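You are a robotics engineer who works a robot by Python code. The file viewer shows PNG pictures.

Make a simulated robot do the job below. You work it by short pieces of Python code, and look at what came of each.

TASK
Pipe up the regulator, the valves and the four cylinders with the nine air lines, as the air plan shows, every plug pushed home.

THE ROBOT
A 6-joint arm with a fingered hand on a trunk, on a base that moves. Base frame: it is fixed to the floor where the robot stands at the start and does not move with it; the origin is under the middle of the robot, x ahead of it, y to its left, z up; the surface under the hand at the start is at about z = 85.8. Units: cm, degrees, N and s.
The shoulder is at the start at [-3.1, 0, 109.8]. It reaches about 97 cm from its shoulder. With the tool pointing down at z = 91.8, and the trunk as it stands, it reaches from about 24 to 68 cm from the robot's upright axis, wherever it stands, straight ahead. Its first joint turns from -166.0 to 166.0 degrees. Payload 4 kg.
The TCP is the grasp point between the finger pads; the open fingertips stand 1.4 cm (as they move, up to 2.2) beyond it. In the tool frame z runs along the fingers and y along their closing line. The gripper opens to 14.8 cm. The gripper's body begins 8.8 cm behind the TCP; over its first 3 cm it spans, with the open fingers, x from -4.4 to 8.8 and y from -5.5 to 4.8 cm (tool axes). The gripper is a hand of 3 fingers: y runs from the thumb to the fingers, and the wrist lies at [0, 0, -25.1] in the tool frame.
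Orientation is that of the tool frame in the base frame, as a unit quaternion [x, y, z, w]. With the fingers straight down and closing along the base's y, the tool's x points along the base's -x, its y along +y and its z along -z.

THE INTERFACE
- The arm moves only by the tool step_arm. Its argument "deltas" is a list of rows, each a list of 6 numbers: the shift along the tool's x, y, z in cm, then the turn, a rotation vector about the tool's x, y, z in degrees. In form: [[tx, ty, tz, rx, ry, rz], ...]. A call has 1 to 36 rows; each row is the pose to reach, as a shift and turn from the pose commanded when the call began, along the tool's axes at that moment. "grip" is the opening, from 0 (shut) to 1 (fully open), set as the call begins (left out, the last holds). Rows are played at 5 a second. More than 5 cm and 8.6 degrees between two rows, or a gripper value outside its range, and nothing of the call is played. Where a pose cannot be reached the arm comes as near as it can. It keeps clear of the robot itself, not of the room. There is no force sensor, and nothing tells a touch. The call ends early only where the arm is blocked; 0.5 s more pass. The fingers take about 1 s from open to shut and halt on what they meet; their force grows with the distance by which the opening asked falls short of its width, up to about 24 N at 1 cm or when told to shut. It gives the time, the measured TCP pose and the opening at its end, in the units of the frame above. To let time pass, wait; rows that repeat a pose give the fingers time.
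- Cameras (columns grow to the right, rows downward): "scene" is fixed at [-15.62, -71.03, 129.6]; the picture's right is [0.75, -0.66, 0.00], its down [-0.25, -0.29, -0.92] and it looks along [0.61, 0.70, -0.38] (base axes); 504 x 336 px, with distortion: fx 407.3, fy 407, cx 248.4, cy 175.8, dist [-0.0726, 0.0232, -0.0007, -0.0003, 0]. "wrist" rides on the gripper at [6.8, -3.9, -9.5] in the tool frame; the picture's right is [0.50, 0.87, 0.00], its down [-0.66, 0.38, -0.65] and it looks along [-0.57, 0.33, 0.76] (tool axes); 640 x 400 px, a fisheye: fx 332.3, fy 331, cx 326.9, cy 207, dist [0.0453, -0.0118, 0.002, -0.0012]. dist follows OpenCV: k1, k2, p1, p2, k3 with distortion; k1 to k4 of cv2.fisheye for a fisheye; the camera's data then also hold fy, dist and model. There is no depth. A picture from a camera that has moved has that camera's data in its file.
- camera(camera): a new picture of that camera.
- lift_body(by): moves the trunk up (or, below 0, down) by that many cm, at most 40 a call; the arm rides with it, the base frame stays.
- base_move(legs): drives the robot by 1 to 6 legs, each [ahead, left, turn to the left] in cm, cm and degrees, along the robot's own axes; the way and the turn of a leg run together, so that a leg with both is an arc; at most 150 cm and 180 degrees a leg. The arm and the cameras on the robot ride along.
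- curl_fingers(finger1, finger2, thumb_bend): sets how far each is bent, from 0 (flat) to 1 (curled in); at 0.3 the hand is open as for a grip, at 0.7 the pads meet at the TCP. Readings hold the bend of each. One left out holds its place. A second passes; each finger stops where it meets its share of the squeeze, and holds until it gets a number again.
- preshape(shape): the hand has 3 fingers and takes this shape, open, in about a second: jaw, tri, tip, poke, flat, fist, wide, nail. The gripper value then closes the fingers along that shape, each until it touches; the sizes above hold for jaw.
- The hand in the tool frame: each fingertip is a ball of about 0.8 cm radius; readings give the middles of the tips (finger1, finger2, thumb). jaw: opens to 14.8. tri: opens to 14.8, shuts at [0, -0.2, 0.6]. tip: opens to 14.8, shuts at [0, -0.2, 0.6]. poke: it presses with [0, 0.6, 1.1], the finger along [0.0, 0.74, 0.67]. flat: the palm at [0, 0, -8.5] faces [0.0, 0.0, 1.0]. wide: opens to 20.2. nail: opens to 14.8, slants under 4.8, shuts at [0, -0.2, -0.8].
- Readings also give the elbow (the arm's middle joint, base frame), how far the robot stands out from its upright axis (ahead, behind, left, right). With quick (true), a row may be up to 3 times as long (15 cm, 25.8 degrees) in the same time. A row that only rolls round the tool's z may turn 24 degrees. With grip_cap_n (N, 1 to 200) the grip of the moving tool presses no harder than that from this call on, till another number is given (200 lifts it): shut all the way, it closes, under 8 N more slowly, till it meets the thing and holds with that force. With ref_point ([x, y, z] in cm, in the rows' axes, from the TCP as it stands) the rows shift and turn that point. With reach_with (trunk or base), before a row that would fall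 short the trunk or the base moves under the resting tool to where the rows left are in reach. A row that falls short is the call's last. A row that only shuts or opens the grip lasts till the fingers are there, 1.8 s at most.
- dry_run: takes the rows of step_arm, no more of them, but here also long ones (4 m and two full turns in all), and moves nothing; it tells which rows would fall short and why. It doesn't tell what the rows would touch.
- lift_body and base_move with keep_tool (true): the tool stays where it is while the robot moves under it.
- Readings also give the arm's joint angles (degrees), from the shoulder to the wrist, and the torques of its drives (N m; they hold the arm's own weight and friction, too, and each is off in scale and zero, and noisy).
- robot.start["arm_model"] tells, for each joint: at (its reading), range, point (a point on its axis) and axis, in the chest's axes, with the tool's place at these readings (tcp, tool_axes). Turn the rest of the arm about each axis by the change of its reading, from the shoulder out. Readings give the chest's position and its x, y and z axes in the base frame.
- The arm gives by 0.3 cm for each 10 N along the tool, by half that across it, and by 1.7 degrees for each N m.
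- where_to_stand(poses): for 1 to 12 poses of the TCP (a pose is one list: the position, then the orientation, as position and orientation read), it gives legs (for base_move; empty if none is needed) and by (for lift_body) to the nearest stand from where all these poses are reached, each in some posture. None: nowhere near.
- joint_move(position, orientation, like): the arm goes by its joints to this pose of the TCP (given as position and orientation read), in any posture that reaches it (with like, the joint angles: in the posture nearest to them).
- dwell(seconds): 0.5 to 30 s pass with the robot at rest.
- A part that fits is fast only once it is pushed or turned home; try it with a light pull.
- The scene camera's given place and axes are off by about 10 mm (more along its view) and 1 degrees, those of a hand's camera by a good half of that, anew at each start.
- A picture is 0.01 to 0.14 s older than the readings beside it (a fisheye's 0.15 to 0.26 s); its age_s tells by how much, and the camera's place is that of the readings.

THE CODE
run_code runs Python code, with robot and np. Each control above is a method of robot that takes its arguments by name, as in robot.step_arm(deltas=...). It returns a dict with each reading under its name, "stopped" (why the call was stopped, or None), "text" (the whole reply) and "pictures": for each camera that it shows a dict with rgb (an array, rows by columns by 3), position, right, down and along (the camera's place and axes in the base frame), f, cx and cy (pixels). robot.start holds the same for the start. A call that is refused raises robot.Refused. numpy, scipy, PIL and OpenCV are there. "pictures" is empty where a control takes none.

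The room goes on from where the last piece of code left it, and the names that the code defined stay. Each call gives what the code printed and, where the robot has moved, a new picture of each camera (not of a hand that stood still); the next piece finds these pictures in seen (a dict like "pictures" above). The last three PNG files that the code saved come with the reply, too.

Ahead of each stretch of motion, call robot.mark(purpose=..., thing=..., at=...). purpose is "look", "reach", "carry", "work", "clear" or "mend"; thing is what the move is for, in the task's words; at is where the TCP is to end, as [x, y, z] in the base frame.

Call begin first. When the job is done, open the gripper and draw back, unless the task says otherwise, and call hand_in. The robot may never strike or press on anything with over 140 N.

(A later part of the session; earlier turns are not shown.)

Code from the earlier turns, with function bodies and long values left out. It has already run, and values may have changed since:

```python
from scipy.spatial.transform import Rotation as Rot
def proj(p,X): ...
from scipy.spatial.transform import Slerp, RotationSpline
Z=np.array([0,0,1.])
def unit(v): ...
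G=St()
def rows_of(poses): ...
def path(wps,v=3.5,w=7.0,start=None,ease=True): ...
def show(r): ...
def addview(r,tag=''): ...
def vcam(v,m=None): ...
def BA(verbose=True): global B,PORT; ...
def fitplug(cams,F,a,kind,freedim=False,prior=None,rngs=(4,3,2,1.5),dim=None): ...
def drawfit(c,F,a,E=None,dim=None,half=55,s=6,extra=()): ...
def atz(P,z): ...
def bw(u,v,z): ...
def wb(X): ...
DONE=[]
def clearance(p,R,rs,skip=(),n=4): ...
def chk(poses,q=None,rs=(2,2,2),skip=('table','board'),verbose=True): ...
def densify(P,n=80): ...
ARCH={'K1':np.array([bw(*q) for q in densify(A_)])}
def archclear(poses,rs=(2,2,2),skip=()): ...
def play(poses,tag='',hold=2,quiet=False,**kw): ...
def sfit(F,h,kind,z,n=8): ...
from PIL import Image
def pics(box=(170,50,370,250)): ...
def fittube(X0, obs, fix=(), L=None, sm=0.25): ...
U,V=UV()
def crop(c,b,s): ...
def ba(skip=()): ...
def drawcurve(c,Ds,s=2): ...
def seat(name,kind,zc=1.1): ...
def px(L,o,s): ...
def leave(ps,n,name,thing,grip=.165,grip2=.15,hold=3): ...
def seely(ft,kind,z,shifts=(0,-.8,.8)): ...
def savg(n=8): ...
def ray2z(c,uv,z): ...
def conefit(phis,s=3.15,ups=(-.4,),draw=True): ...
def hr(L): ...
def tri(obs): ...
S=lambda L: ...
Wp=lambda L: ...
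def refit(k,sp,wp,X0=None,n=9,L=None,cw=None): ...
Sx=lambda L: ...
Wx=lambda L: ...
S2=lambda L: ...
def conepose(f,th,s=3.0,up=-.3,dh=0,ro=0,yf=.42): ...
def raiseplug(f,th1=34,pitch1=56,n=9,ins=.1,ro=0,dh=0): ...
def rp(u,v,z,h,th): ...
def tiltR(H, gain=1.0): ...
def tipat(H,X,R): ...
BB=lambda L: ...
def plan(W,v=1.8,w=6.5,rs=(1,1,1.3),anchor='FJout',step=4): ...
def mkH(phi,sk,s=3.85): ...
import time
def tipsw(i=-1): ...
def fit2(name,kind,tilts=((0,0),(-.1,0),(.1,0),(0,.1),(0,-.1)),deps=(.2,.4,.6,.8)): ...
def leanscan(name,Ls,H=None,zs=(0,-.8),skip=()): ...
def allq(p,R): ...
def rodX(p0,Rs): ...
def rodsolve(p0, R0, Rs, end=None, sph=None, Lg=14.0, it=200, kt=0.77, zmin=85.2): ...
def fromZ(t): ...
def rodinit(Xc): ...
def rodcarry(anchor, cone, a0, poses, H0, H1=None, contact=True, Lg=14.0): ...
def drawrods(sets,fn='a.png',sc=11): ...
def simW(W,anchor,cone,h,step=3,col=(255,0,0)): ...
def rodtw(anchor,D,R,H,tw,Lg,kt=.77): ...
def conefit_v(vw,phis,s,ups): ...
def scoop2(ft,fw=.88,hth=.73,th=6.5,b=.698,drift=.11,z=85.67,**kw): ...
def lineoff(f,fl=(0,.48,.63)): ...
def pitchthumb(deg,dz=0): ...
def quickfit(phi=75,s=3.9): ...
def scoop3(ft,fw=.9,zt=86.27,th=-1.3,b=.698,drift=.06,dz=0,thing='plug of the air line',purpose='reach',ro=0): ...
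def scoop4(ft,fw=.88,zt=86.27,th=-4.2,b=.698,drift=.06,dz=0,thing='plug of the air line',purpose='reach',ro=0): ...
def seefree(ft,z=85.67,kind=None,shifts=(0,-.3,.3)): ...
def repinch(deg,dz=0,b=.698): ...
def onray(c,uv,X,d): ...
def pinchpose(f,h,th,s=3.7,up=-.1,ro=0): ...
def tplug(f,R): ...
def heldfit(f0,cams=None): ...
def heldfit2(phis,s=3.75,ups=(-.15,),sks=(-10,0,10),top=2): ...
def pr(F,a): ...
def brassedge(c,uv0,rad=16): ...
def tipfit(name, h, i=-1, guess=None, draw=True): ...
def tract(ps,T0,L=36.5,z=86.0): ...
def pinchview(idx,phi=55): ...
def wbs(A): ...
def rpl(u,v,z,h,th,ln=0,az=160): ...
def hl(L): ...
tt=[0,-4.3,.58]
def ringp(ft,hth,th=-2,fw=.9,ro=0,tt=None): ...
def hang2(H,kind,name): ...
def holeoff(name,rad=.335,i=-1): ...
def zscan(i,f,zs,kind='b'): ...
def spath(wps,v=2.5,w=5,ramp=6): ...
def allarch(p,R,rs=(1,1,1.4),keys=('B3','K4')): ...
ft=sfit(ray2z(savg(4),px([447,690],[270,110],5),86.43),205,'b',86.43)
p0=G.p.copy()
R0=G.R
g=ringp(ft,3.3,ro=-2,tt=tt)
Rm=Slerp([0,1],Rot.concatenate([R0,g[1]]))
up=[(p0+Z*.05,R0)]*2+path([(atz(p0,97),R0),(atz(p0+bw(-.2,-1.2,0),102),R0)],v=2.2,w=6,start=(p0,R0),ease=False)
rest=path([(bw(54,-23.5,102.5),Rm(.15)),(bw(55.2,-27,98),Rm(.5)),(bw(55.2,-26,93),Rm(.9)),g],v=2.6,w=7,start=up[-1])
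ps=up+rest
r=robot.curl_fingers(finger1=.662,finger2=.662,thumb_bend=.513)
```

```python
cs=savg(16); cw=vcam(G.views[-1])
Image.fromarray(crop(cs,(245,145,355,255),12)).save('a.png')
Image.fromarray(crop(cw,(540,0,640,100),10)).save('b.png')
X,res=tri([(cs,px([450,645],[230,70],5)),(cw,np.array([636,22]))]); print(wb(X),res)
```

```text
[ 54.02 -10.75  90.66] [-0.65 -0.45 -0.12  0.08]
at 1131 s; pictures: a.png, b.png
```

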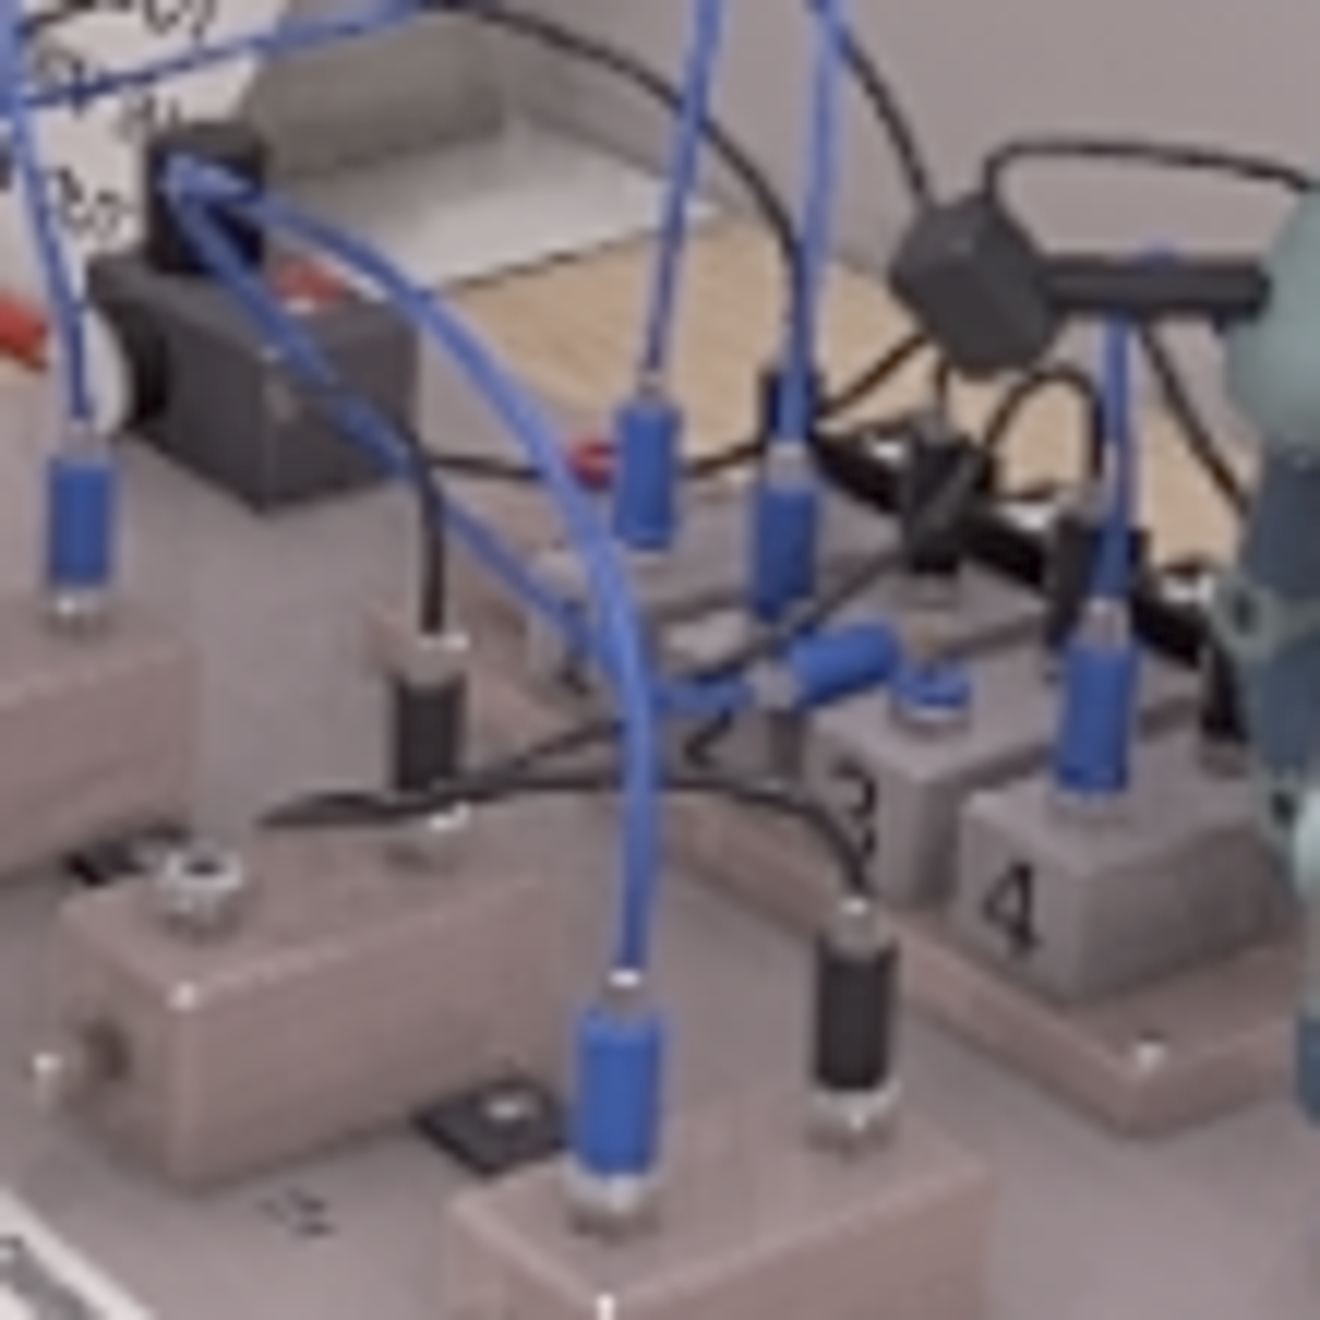

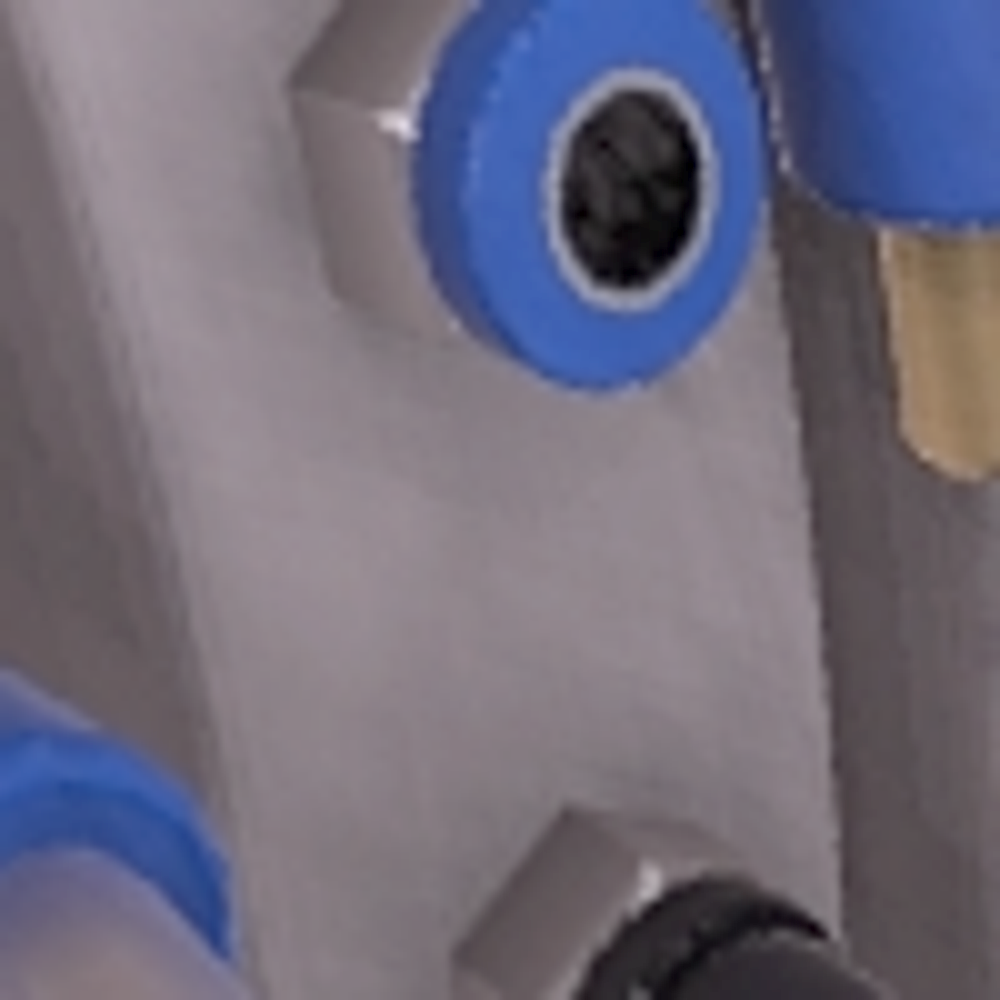

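```python
DONE.remove('v3b'); D0=list(DONE)
W=[(55,-25,100,195,0,0),(53,-22,111,150,2,0),(49,-15,113,80,4,0),(46.5,-11,111,15,6,0)]
ps=path(hl(W),v=3.5,w=8); Q=chk(ps,rs=(1.5,1.5,4.3)); print(np.round(Q[::5,:7])); print(archclear(ps,rs=(1.5,1.5,4.3),skip=('B3',))[:3])
print(robot.dry_run(deltas=rows_of(ps))['text'][:100])
```

```text
rows 27 end q [ 25.  14.   0. 103.   6.  54. 147.] min margin [129.  70.  99.  44. 157.  43.  25.] min q6 50 max step 9 err 0.02 clear ((2.67, 'f1.1', 'P_v4b'), 0)
[[ 34.  48.   0.  78.   6.  50. -54.]
 [ 34.  37.   0.  74.   2.  67. -20.]
 [ 32.  30.   0.  77.   4.  72.  20.]
 [ 30.  23.   0.  86.   6.  69.  61.]
 [ 28.  18.   0.  94.   7.  63. 101.]
 [ 25.  14.   0. 103.   6.  55. 143.]]
[(1.5, 'f1.0', 'K4', 0), (6.3, 'f1.0', 'K3', 0), (10.6, 'f1.0', 'K2', 0)]
would fall short: row 25, 26, 27 (row 25: joint 6 at its end (1 is at the shoulder); short by 0.2 cm
at 1131 s; pictures: scene, wrist
```

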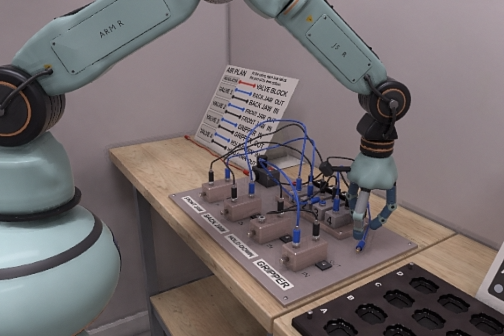

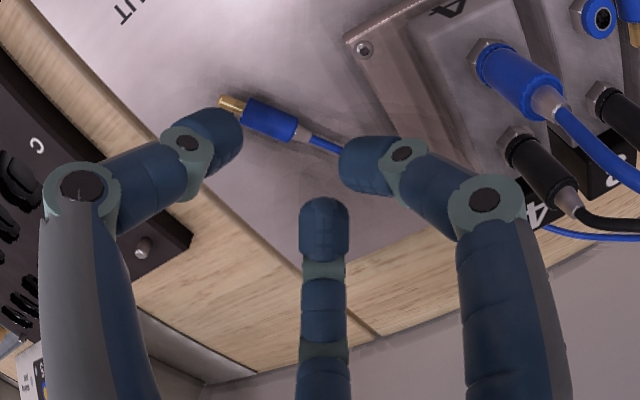

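```python
W=[(55,-25,100,200,0,0),(54,-22,110,165,2,0),(51,-17,112,105,4,0)]
ps=path(hl(W),v=3.5,w=8); print(robot.dry_run(deltas=rows_of(ps))['text'][:60])
robot.mark(purpose='mend',thing='third blue air line (plug pulled out of valve 3)',at=ps[-1][0].tolist())
r=play(ps,'mend1'); ba()
pics((200,80,400,280))
```

```text
every row is in reach
fingertips at the last pose, as now be
t 1134.3 pos [47.44, -24.62, 112.55] err [ 0.01  0.15 -0.08] rot err [0.12 0.16 0.07] gap 3.73 stopped None
  tips [[1.28, 0.67, 0.55], [-1.31, 0.81, 0.6], [-0.08, -4.36, 0.55]] bend [0.66, 0.66, 0.51] 
  q [29.4, 25.7, 0.0, 83.1, 5.7, 70.1, 53.2] tau [0.89, -19.22, 0.16, -7.22, -0.02, 0.05, 0.05]
at 1134 s; pictures: scene, wrist, w.png, s.png
```

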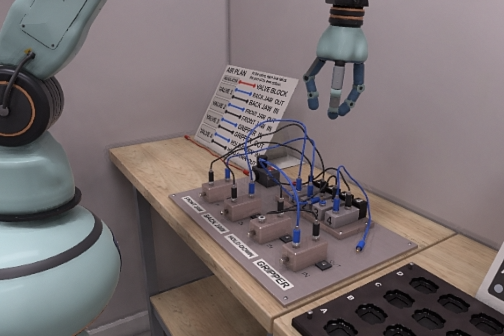

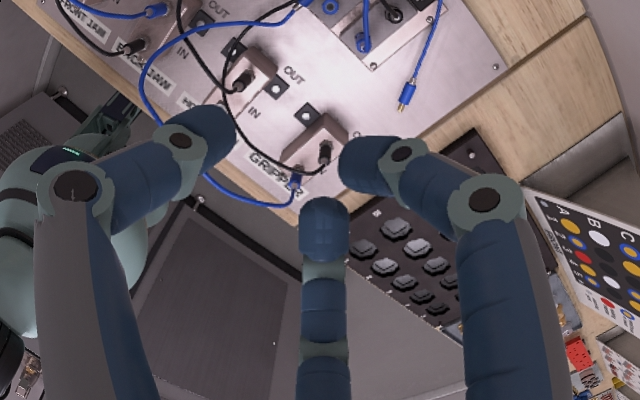

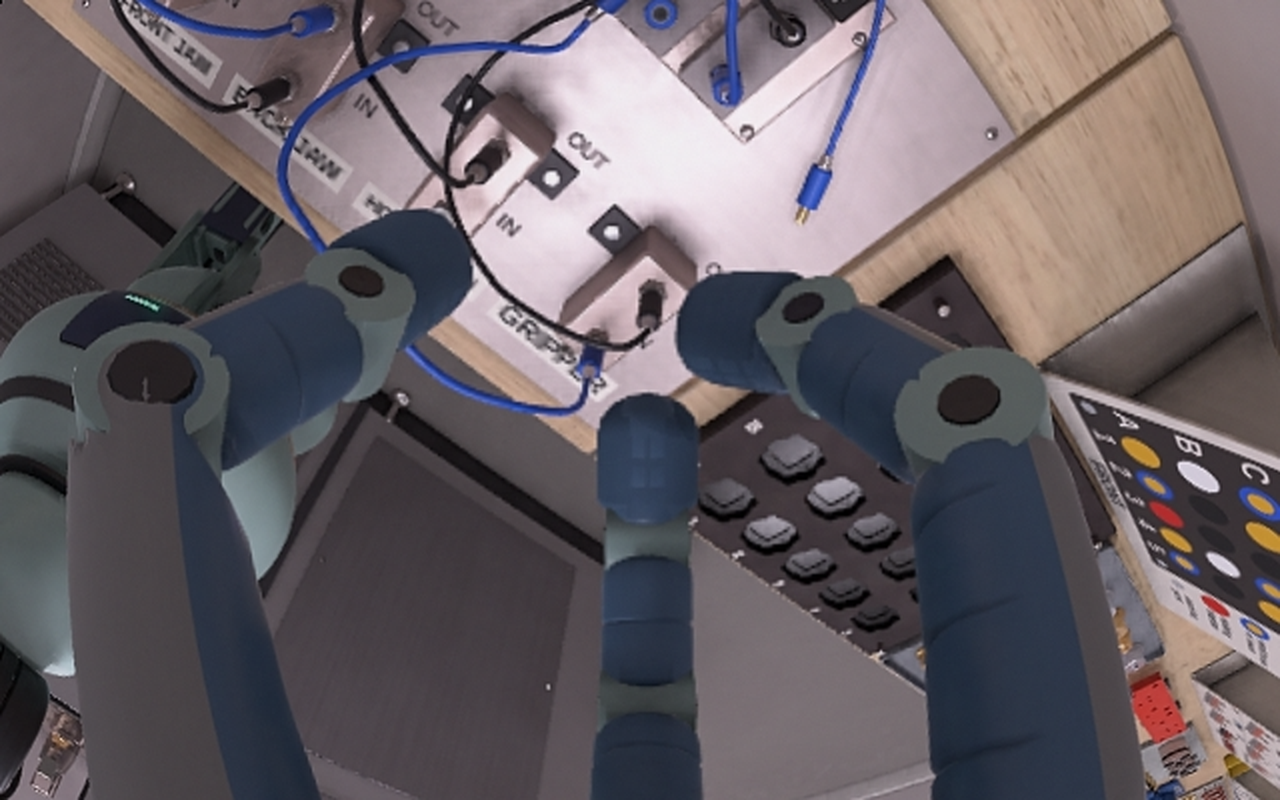

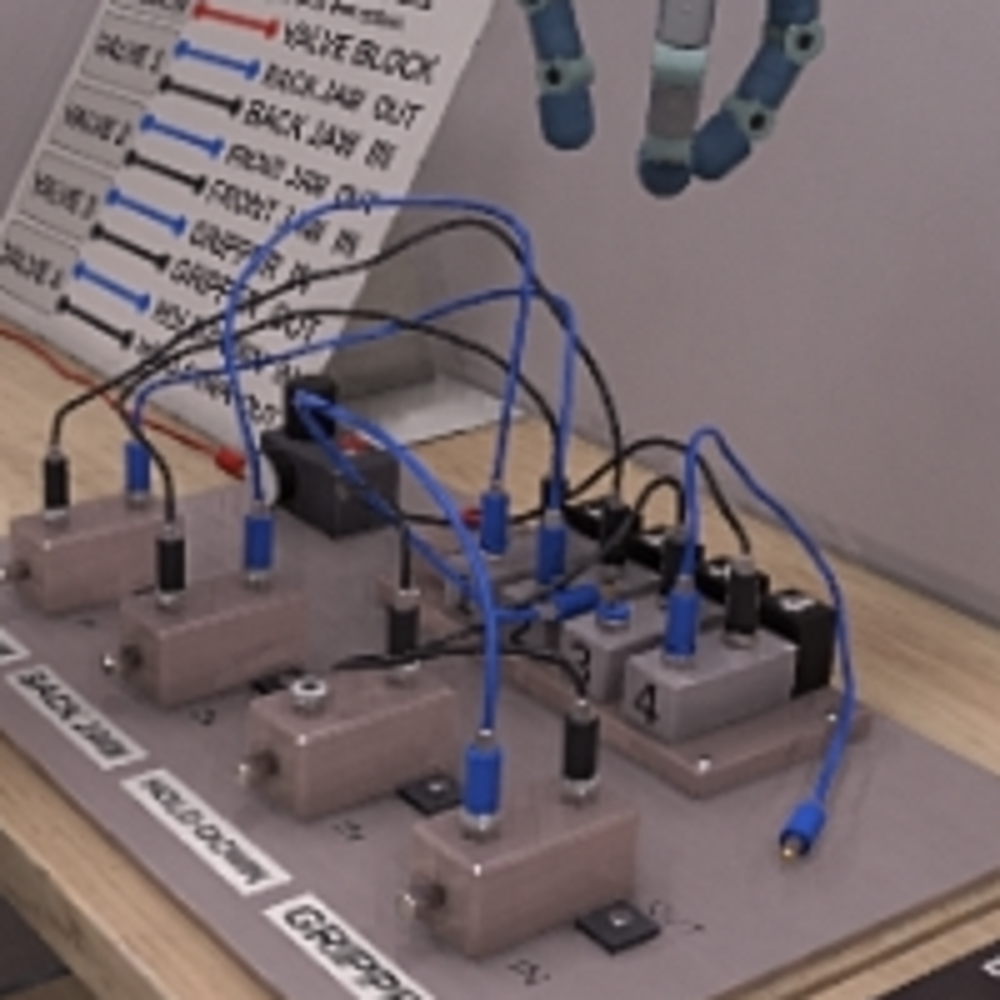

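```python
cs=savg(8); cw=vcam(G.views[-1]); imend1=len(G.views)-1
sp=px([(487,735),(491,660),(488,590),(465,520),(430,470),(380,425),(330,405),(300,397),(320,440),(370,495),(420,545),(465,590),(495,615),(530,614),(548,608)],[200,80],5)
wp=np.array([(590,375),(575,403),(545,411),(470,398),(410,350),(320,245),(283,175),(300,120),(370,68),(420,52),(500,45),(555,47),(575,30),(590,17)])/2-.25
X0=[PORT['GRin']+Z*3.2]+[bw(*x) for x in [(37.5,-22,98.5),(37.5,-17,101),(39,-10,101.5),(42,-6,99),(46,-7.5,94),(49,-10.5,90.3),(50.8,-10.7,90.2)]]
refit('B3',sp,wp,X0=X0,L=39,cw=cw)
Image.fromarray(drawcurve(cs,[ARCH['B3']],4)[400:1050,750:1550]).save('a.png')
Image.fromarray(drawcurve(cw,[ARCH['B3']],4)[0:900,400:1800]).save('b.png')
```

```text
rms 1.21 length 38.8
B3 [(38, -23, 94), (39, -22, 97), (39, -21, 100), (39, -18, 102), (39, -15, 102), (40, -12, 102), (40, -9, 102), (41, -6, 100), (43, -5, 98), (45, -6, 96), (47, -7, 93), (48, -9, 92), (51, -11, 90)]
at 1134 s; pictures: a.png, b.png
```

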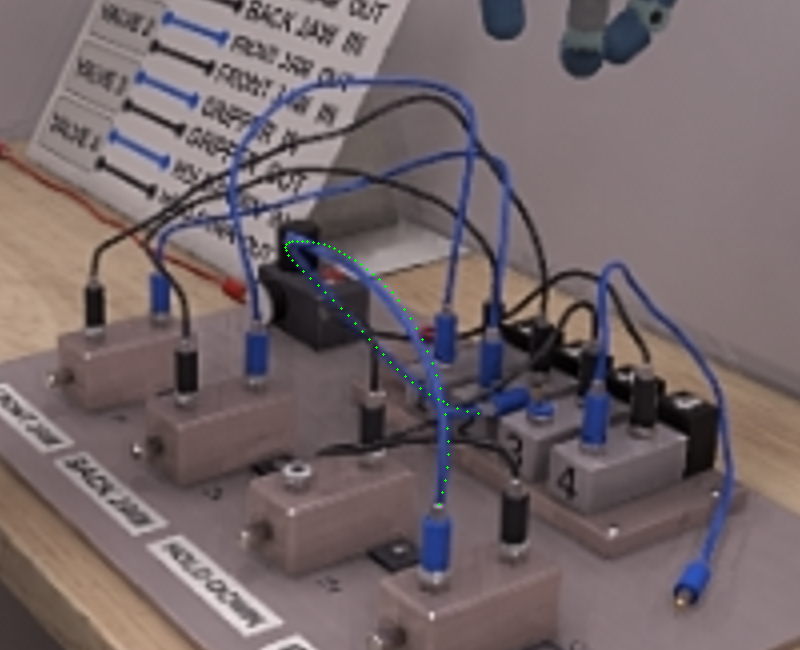

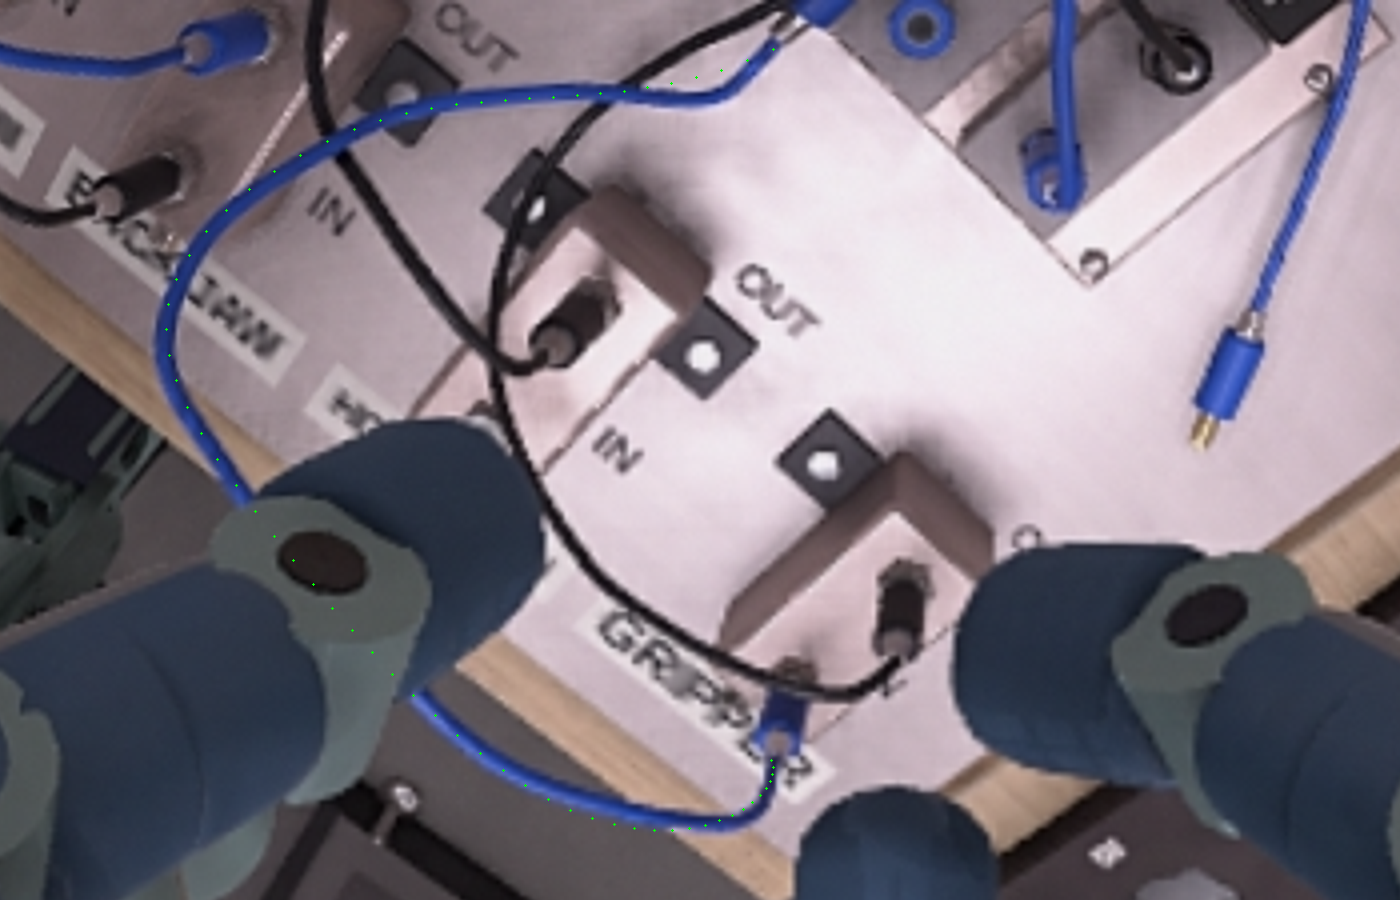

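```python
W=[(48.5,-13.5,110,50,10,0),(47.5,-11.5,104,8,18,0)]
ps=path(hl(W),v=3,w=8); Q=chk(ps,rs=(1.5,1.5,4.3)); print(archclear(ps,rs=(1.5,1.5,4.3))[:3])
print(robot.dry_run(deltas=rows_of(ps))['text'][:100])
```

```text
rows 14 end q [ 27.  15.   0. 117.  20.  29. 139.] min margin [134.  93.  99.  30. 144.  46.  33.] min q6 29 max step 7 err 0.02 clear ((9.94, 'f2.2', 'P_HDout'), 13)
[(5.1, 'f2.1', 'B3', 13), (6.6, 'f2.2', 'K4', 13), (7.3, 'th.2', 'K3', 13)]
every row is in reach
fingertips at the last pose, as now bent (base frame): [[44.7, -20.4, 104.0],
at 1134 s; pictures: scene, wrist
```

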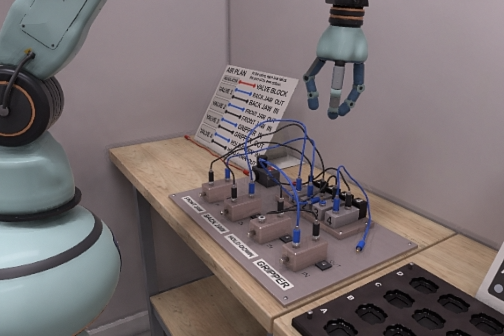

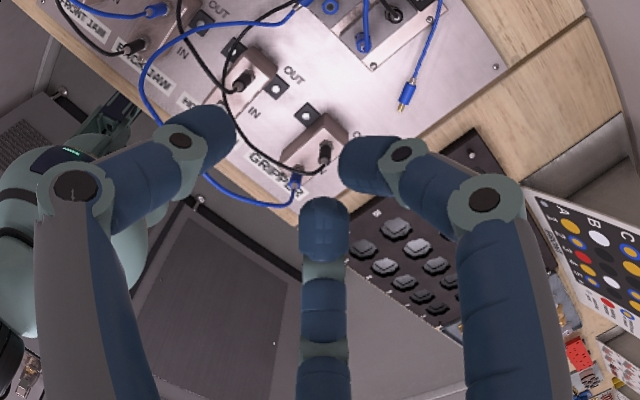

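```python
W=[(49,-13.5,109,50,10,0),(48.5,-11.5,101,6,16,0)]
ps=path(hl(W),v=3,w=8); print(archclear(ps,rs=(1.5,1.5,4.3))[:3])
robot.mark(purpose='mend',thing='loose plug of the third blue air line',at=ps[-1][0].tolist())
r=play(ps,'mend2'); ba()
pics((200,80,400,280))
cw=vcam(G.views[-1]); u0=proj(cw,bw(51.5,-10.7,90.4)).astype(int); print(u0)
Image.fromarray(crop(cw,(u0[0]-90,max(u0[1]-70,0),u0[0]+90,max(u0[1]-70,0)+140),7)).save('a.png')
```

```text
[(4.0, 'th.2', 'K3', 13), (4.4, 'f2.0', 'B3', 13), (4.4, 'f2.1', 'K4', 13)]
t 1137.6 pos [46.1, -19.29, 101.77] err [-0.13  0.12  0.06] rot err [-0.04 -0.02 -0.22] gap 3.73 stopped None
  tips [[1.28, 0.67, 0.55], [-1.31, 0.81, 0.6], [-0.08, -4.36, 0.55]] bend [0.66, 0.66, 0.51] 
  q [25.5, 19.9, 0.0, 115.0, 16.6, 27.2, 144.8] tau [1.16, -15.6, -0.15, -5.96, 0.03, -0.31, 0.01]
[326  90]
at 1138 s; pictures: scene, wrist, w.png, s.png, a.png
```

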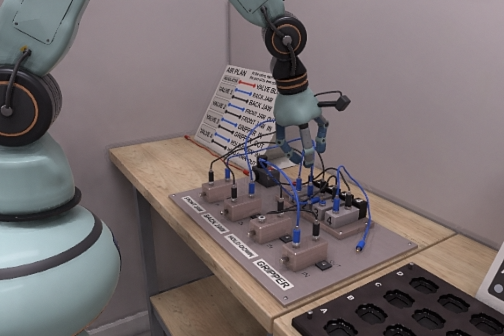

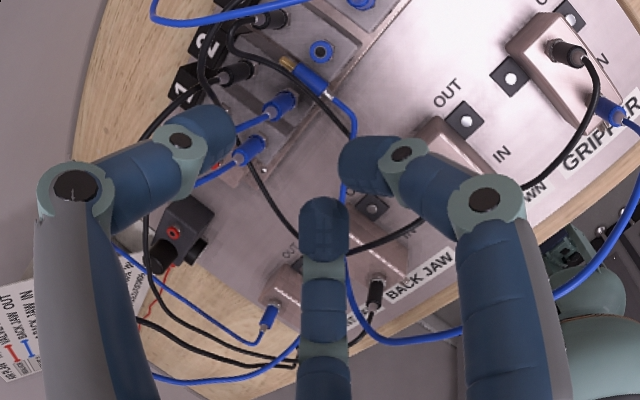

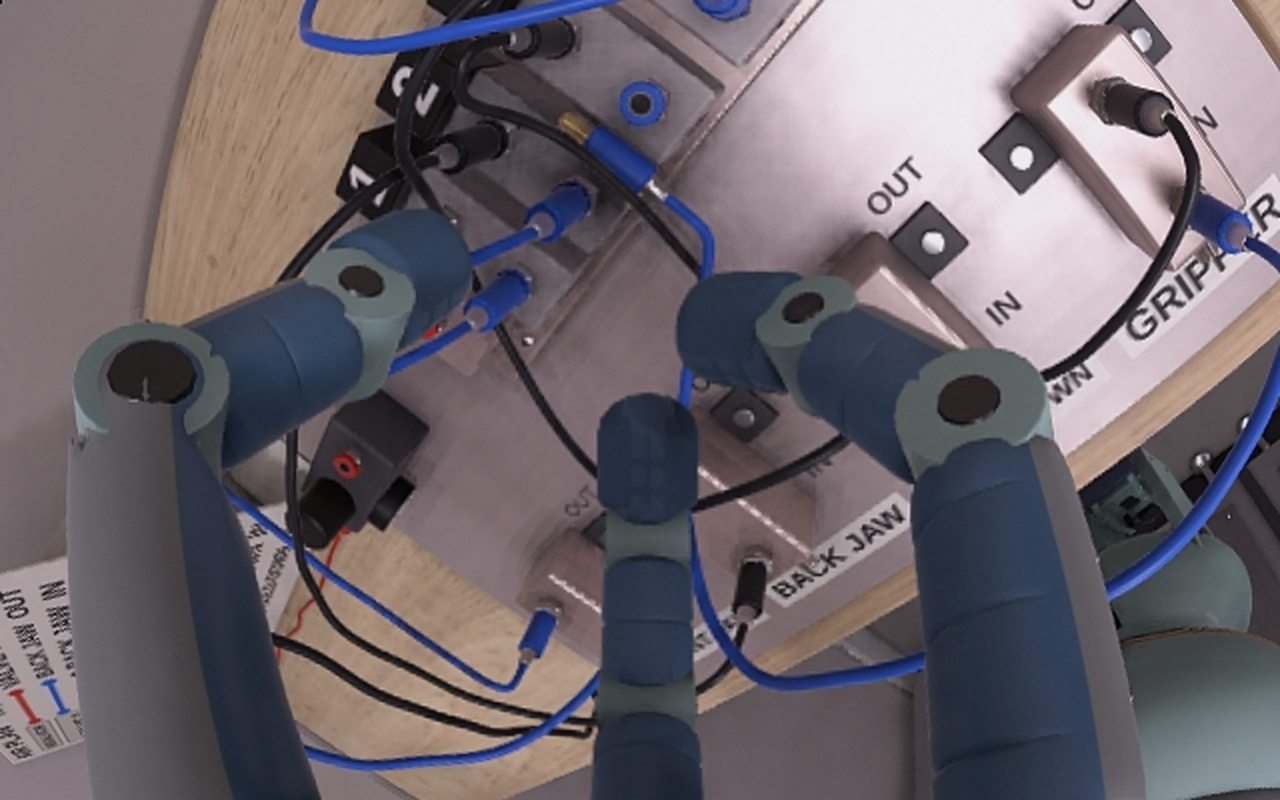

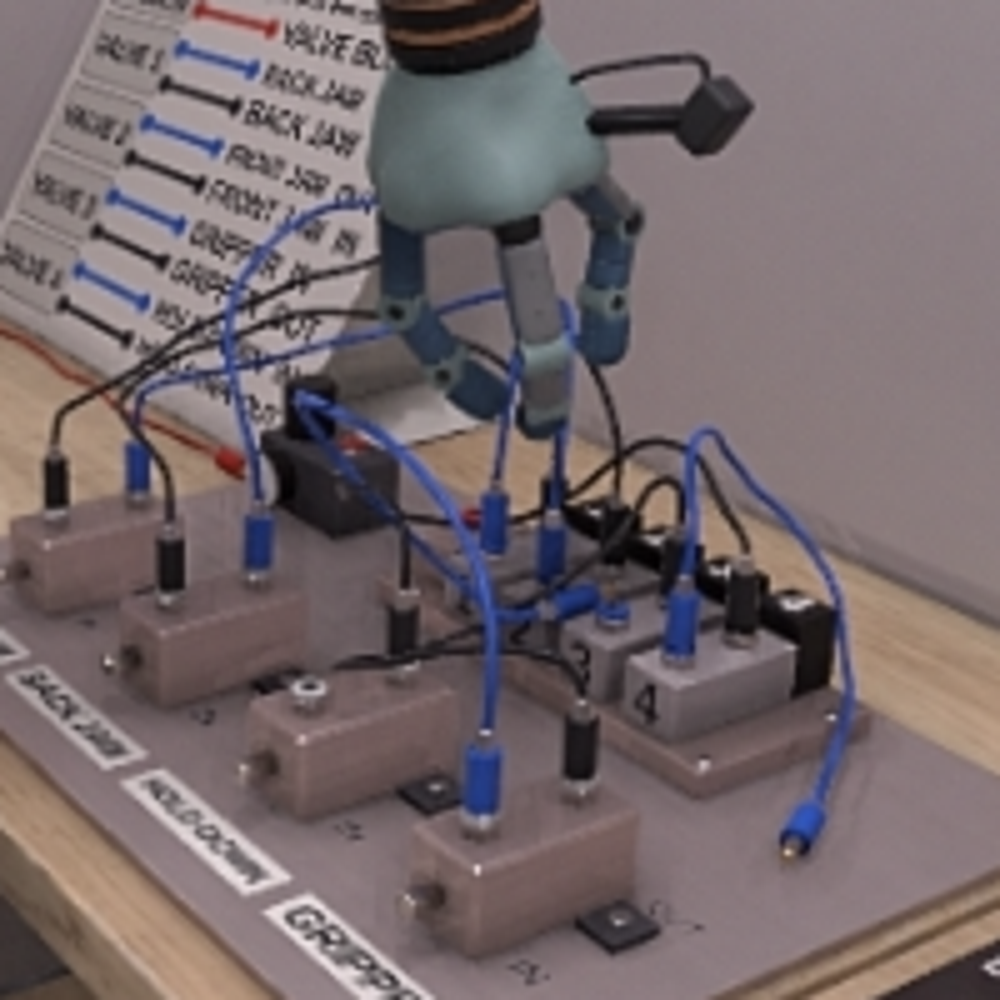

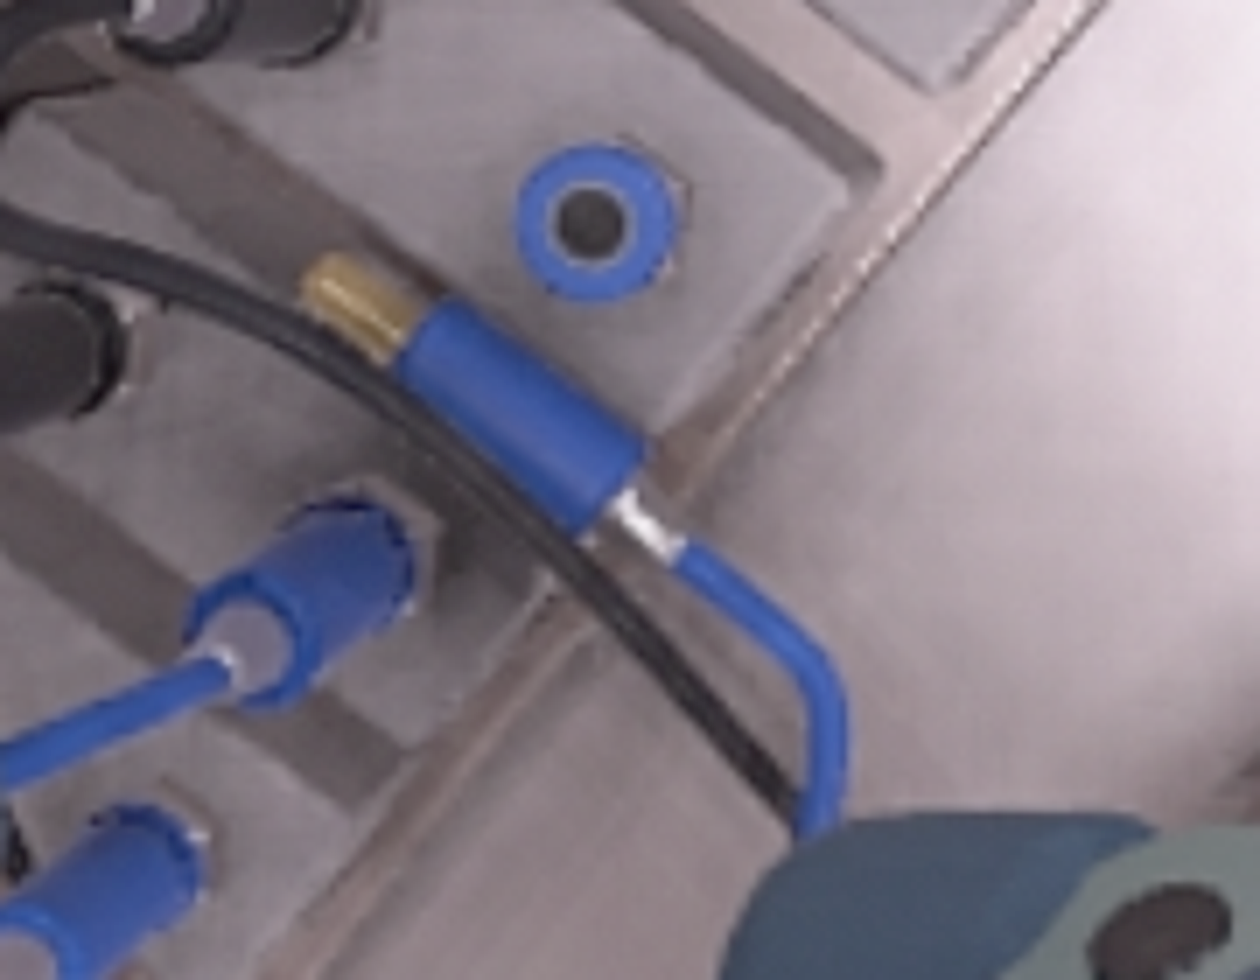

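```python
imend2=len(G.views)-1; c2=vcam(G.views[imend2]); c1=vcam(G.views[imend1]); cs=savg(16)
best=None
for dz in (-.3,0,.2):
  for pit in (0,.1):
    f=fitplug([c2,cs,vcam(G.views[imend1-1])],bw(54.0,-10.7,90.5+dz),unit(bw(1,0,pit)),'b',rngs=(4,3,2,1.5)); sc=(f['n'][0]+f['n'][1])/(.4+f['rms'])
    if best is None or sc>best[0]: best=(sc,f)
fB=best[1]; print(wb(fB['F']),wb(fB['a']),fB['n'],fB['rms'])
Image.fromarray(np.hstack([drawfit(c2,fB['F'],fB['a'],fB['E'][0],None,40,10),drawfit(cs,fB['F'],fB['a'],fB['E'][1],None,16,25)])).save('a.png')
# K3 and B3 near the plug
o2=[u0[0]-90,max(u0[1]-70,0)]
k2=np.vstack([px([(0,225),(150,265),(300,345),(420,440),(560,560),(680,690),(790,810)],o2,7),np.array([(500,42),(468,60),(462,95)])/2-.25,np.array([(1050,372),(1110,325),(1165,255),(1192,180),(1180,125)])/2-.25])
k1=np.array([(590,3),(540,27),(500,50),(470,90),(450,140),(452,200),(480,270),(540,320),(610,347),(650,330)])/2-.25
ks=np.vstack([px([(1095,440),(1085,390),(1040,375),(1000,420),(960,490),(890,560),(790,630),(700,680),(600,730),(520,765),(440,795),(265,822),(400,800),(560,783),(700,785),(810,815),(852,880)],[245,145],12)])
X=ARCH['K3']; X0=X[np.linspace(0,len(X)-1,13).astype(int)]
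D=fittube(X0,[(cs,ks),(c1,k1),(c2,k2)],fix=[(0,X0[0]),(12,X0[-1])],L=39); ARCH['K3']=D
Db=wbs(D); print(np.round(Db[(Db[:,0]>46)][::4],2))
Image.fromarray(drawcurve(c2,[D],5)[0:900,1000:2400]).save('b.png')
```

```text
[ 54.02 -10.42  90.31] [ 1.    0.02 -0.04] [44, 33, 12] 0.49518243710162013
rms 0.63 length 39.2
[[ 46.17  -8.29  88.87]
 [ 46.91  -8.37  88.93]
 [ 47.61  -8.54  89.13]
 [ 48.29  -8.77  89.43]
 [ 48.94  -9.03  89.8 ]
 [ 49.59  -9.31  90.19]
 [ 50.23  -9.56  90.57]
 [ 50.88  -9.8   90.93]
 [ 51.54 -10.    91.27]
 [ 52.22 -10.18  91.58]
 [ 52.92 -10.33  91.85]
 [ 53.64 -10.45  92.13]
 [ 54.32 -10.56  92.46]
 [ 54.96 -10.65  92.91]
 [ 55.52 -10.75  93.53]
 [ 55.97 -10.86  94.31]
 [ 56.33 -10.99  95.12]
 [ 56.6  -11.16  95.81]
 [ 56.79 -11.38  96.23]
 [ 56.9  -11.67  96.24]
 [ 56.95 -12.03  95.68]
 [ 56.94 -12.5   94.43]]
at 1138 s; pictures: a.png, b.png
```

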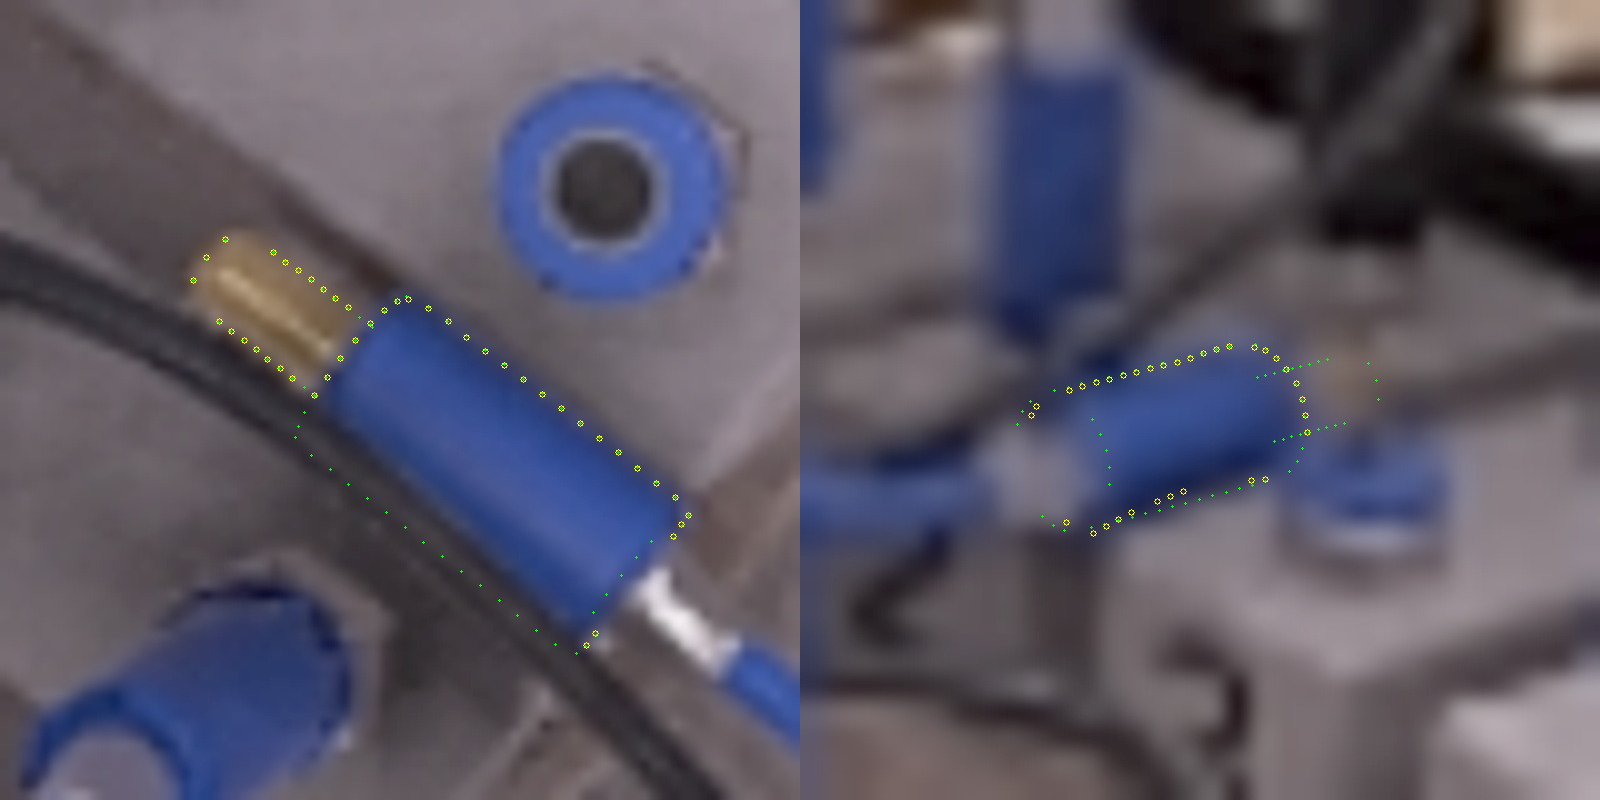

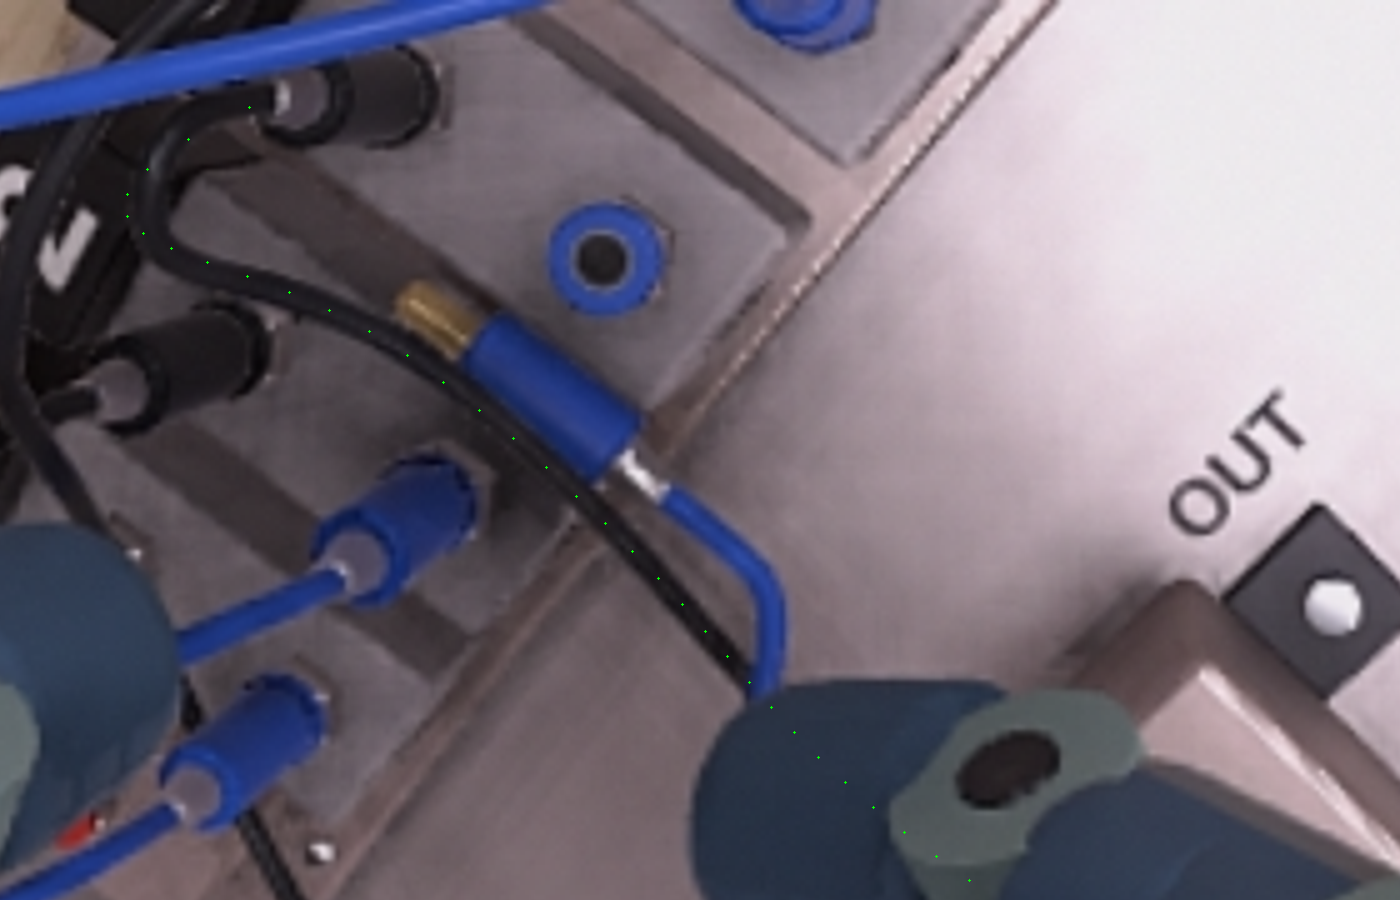

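```python
def fit3(k,X0,obs,n=11,L=39):
    X=densify(np.array(X0),120); X0=X[np.linspace(0,len(X)-1,n).astype(int)]
    D=fittube(X0,obs,fix=[(0,X0[0]),(n-1,X0[-1])],L=L); ARCH[k]=D; print(k,[tuple(np.round(wb(x),1).tolist()) for x in D[np.linspace(0,len(D)-1,17).astype(int)]]); return D
w2=lambda L:np.array(L)/2-.25
b2=np.vstack([px([(690,550),(760,605),(815,660),(828,720),(820,810)],o2,7),w2([(686,385),(697,560),(705,620),(740,665),(800,683),(870,675),(920,662),(1115,592),(1190,525),(1245,440),(1278,365),(1275,258),(1250,242)])])
b1=w2([(590,375),(575,403),(545,411),(470,398),(410,350),(320,245),(283,175),(300,120),(370,68),(420,52),(500,45),(555,47),(575,30),(590,17)])
bs=px([(487,735),(491,660),(488,590),(465,520),(430,470),(380,425),(330,405),(300,397),(320,440),(370,495),(420,545),(465,590),(495,615),(530,614),(548,608)],[200,80],5)
X0=list(ARCH['B3'][np.linspace(0,199,13).astype(int)][:-2])+[bw(47.9,-9.2,91.3),bw(48.8,-10.4,90.5),fB['F']-fB['a']*3.22]
D=fit3('B3',X0,[(cs,bs),(c1,b1),(c2,b2)],n=17); print(np.round(wbs(D[-50::4]),2))
# B4 loop
s4=px([(684,580),(690,510),(695,450),(708,430),(735,470),(790,530),(830,590),(845,660),(848,720),(828,780)],[200,80],5)
w4=w2([(610,2),(520,17),(420,38),(350,46),(310,38),(305,15)])
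w41=w2([(730,100),(735,60),(733,5),(880,5),(862,70),(828,155)])
X0=[PORT['v4b']+Z*3.2]+[bw(*x) for x in [(53.6,-16,98),(55.5,-13.5,100.5),(59,-11,99),(62,-12,94.5),(63.5,-16,90),(61.5,-20.5,87.5),(57.5,-22.7,86.5),(54.3,-24.3,86.4)]]
D4=fit3('B4',X0,[(cs,s4),(c2,w4),(c1,w41)],n=11)
# K4
sk=px([(745,555),(725,500),(700,455),(665,440),(620,460),(580,490),(530,515),(480,520),(430,515),(380,500),(358,478),(385,495),(403,530),(404,585)],[200,80],5)
wk=w2([(480,5),(435,50),(408,100),(405,150),(430,200),(500,330),(550,415),(595,470),(705,502),(780,475),(842,440)])
wk1=w2([(356,5),(362,60),(390,115),(430,165),(455,185),(475,178)])
Dk=fit3('K4',ARCH['K4'][::16].tolist()+[ARCH['K4'][-1]],[(cs,sk),(c2,wk),(c1,wk1)],n=11)
Image.fromarray(drawcurve(cs,[ARCH[k] for k in ('B3','B4','K4','K3')],5)[550:1300,1050:1950]).save('a.png')
Image.fromarray(drawcurve(c2,[ARCH[k] for k in ('B3','B4','K4','K3')],2)).save('b.png')
```

```text
rms 0.63 length 39.5
B3 [(38.1, -22.8, 93.9), (38.3, -22.5, 96.2), (38.9, -21.5, 98.2), (39.3, -19.9, 100.2), (39.4, -17.9, 101.4), (39.3, -15.5, 102.4), (39.7, -13.2, 102.2), (39.9, -10.6, 101.9), (40.6, -8.4, 101.8), (41.2, -6.2, 101.1), (42.6, -5.0, 99.4), (43.4, -4.8, 97.2), (45.1, -5.6, 95.5), (46.3, -6.8, 93.9), (47.6, -8.3, 92.3), (48.5, -9.9, 90.8), (50.9, -10.5, 90.4)]
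[[ 45.2   -5.72  95.39]
 [ 45.65  -6.09  94.85]
 [ 46.02  -6.49  94.28]
 [ 46.38  -6.91  93.73]
 [ 46.79  -7.35  93.24]
 [ 47.21  -7.83  92.78]
 [ 47.59  -8.34  92.3 ]
 [ 47.89  -8.89  91.79]
 [ 48.17  -9.45  91.27]
 [ 48.5   -9.94  90.81]
 [ 48.97 -10.33  90.47]
 [ 49.65 -10.55  90.3 ]
 [ 50.62 -10.54  90.38]]
rms 0.82 length 39.1
B4 [(53.3, -16.8, 94.1), (52.9, -16.9, 97.4), (53.9, -15.9, 97.6), (55.8, -14.2, 96.8), (57.5, -12.5, 97.1), (59.4, -11.1, 97.4), (61.3, -10.3, 96.5), (63.1, -10.0, 94.5), (64.2, -10.8, 92.7), (64.4, -12.8, 91.7), (63.9, -15.2, 90.8), (62.9, -16.9, 89.7), (61.6, -18.8, 88.6), (60.3, -20.4, 87.7), (58.4, -21.8, 86.8), (56.4, -23.0, 86.4), (54.3, -24.3, 86.4)]
rms 0.52 length 39.1
K4 [(56.9, -16.7, 94.1), (56.2, -16.0, 96.5), (56.5, -14.1, 97.6), (57.1, -11.6, 97.5), (57.1, -9.5, 96.6), (56.6, -7.7, 94.9), (55.9, -6.2, 93.2), (54.5, -4.6, 92.0), (52.7, -3.1, 91.8), (50.6, -2.4, 92.3), (48.3, -2.2, 93.3), (46.2, -2.6, 94.4), (44.8, -4.1, 95.6), (44.3, -6.2, 96.6), (43.7, -8.7, 97.1), (43.1, -10.6, 96.5), (42.6, -11.6, 94.0)]
at 1138 s; pictures: a.png, b.png
```

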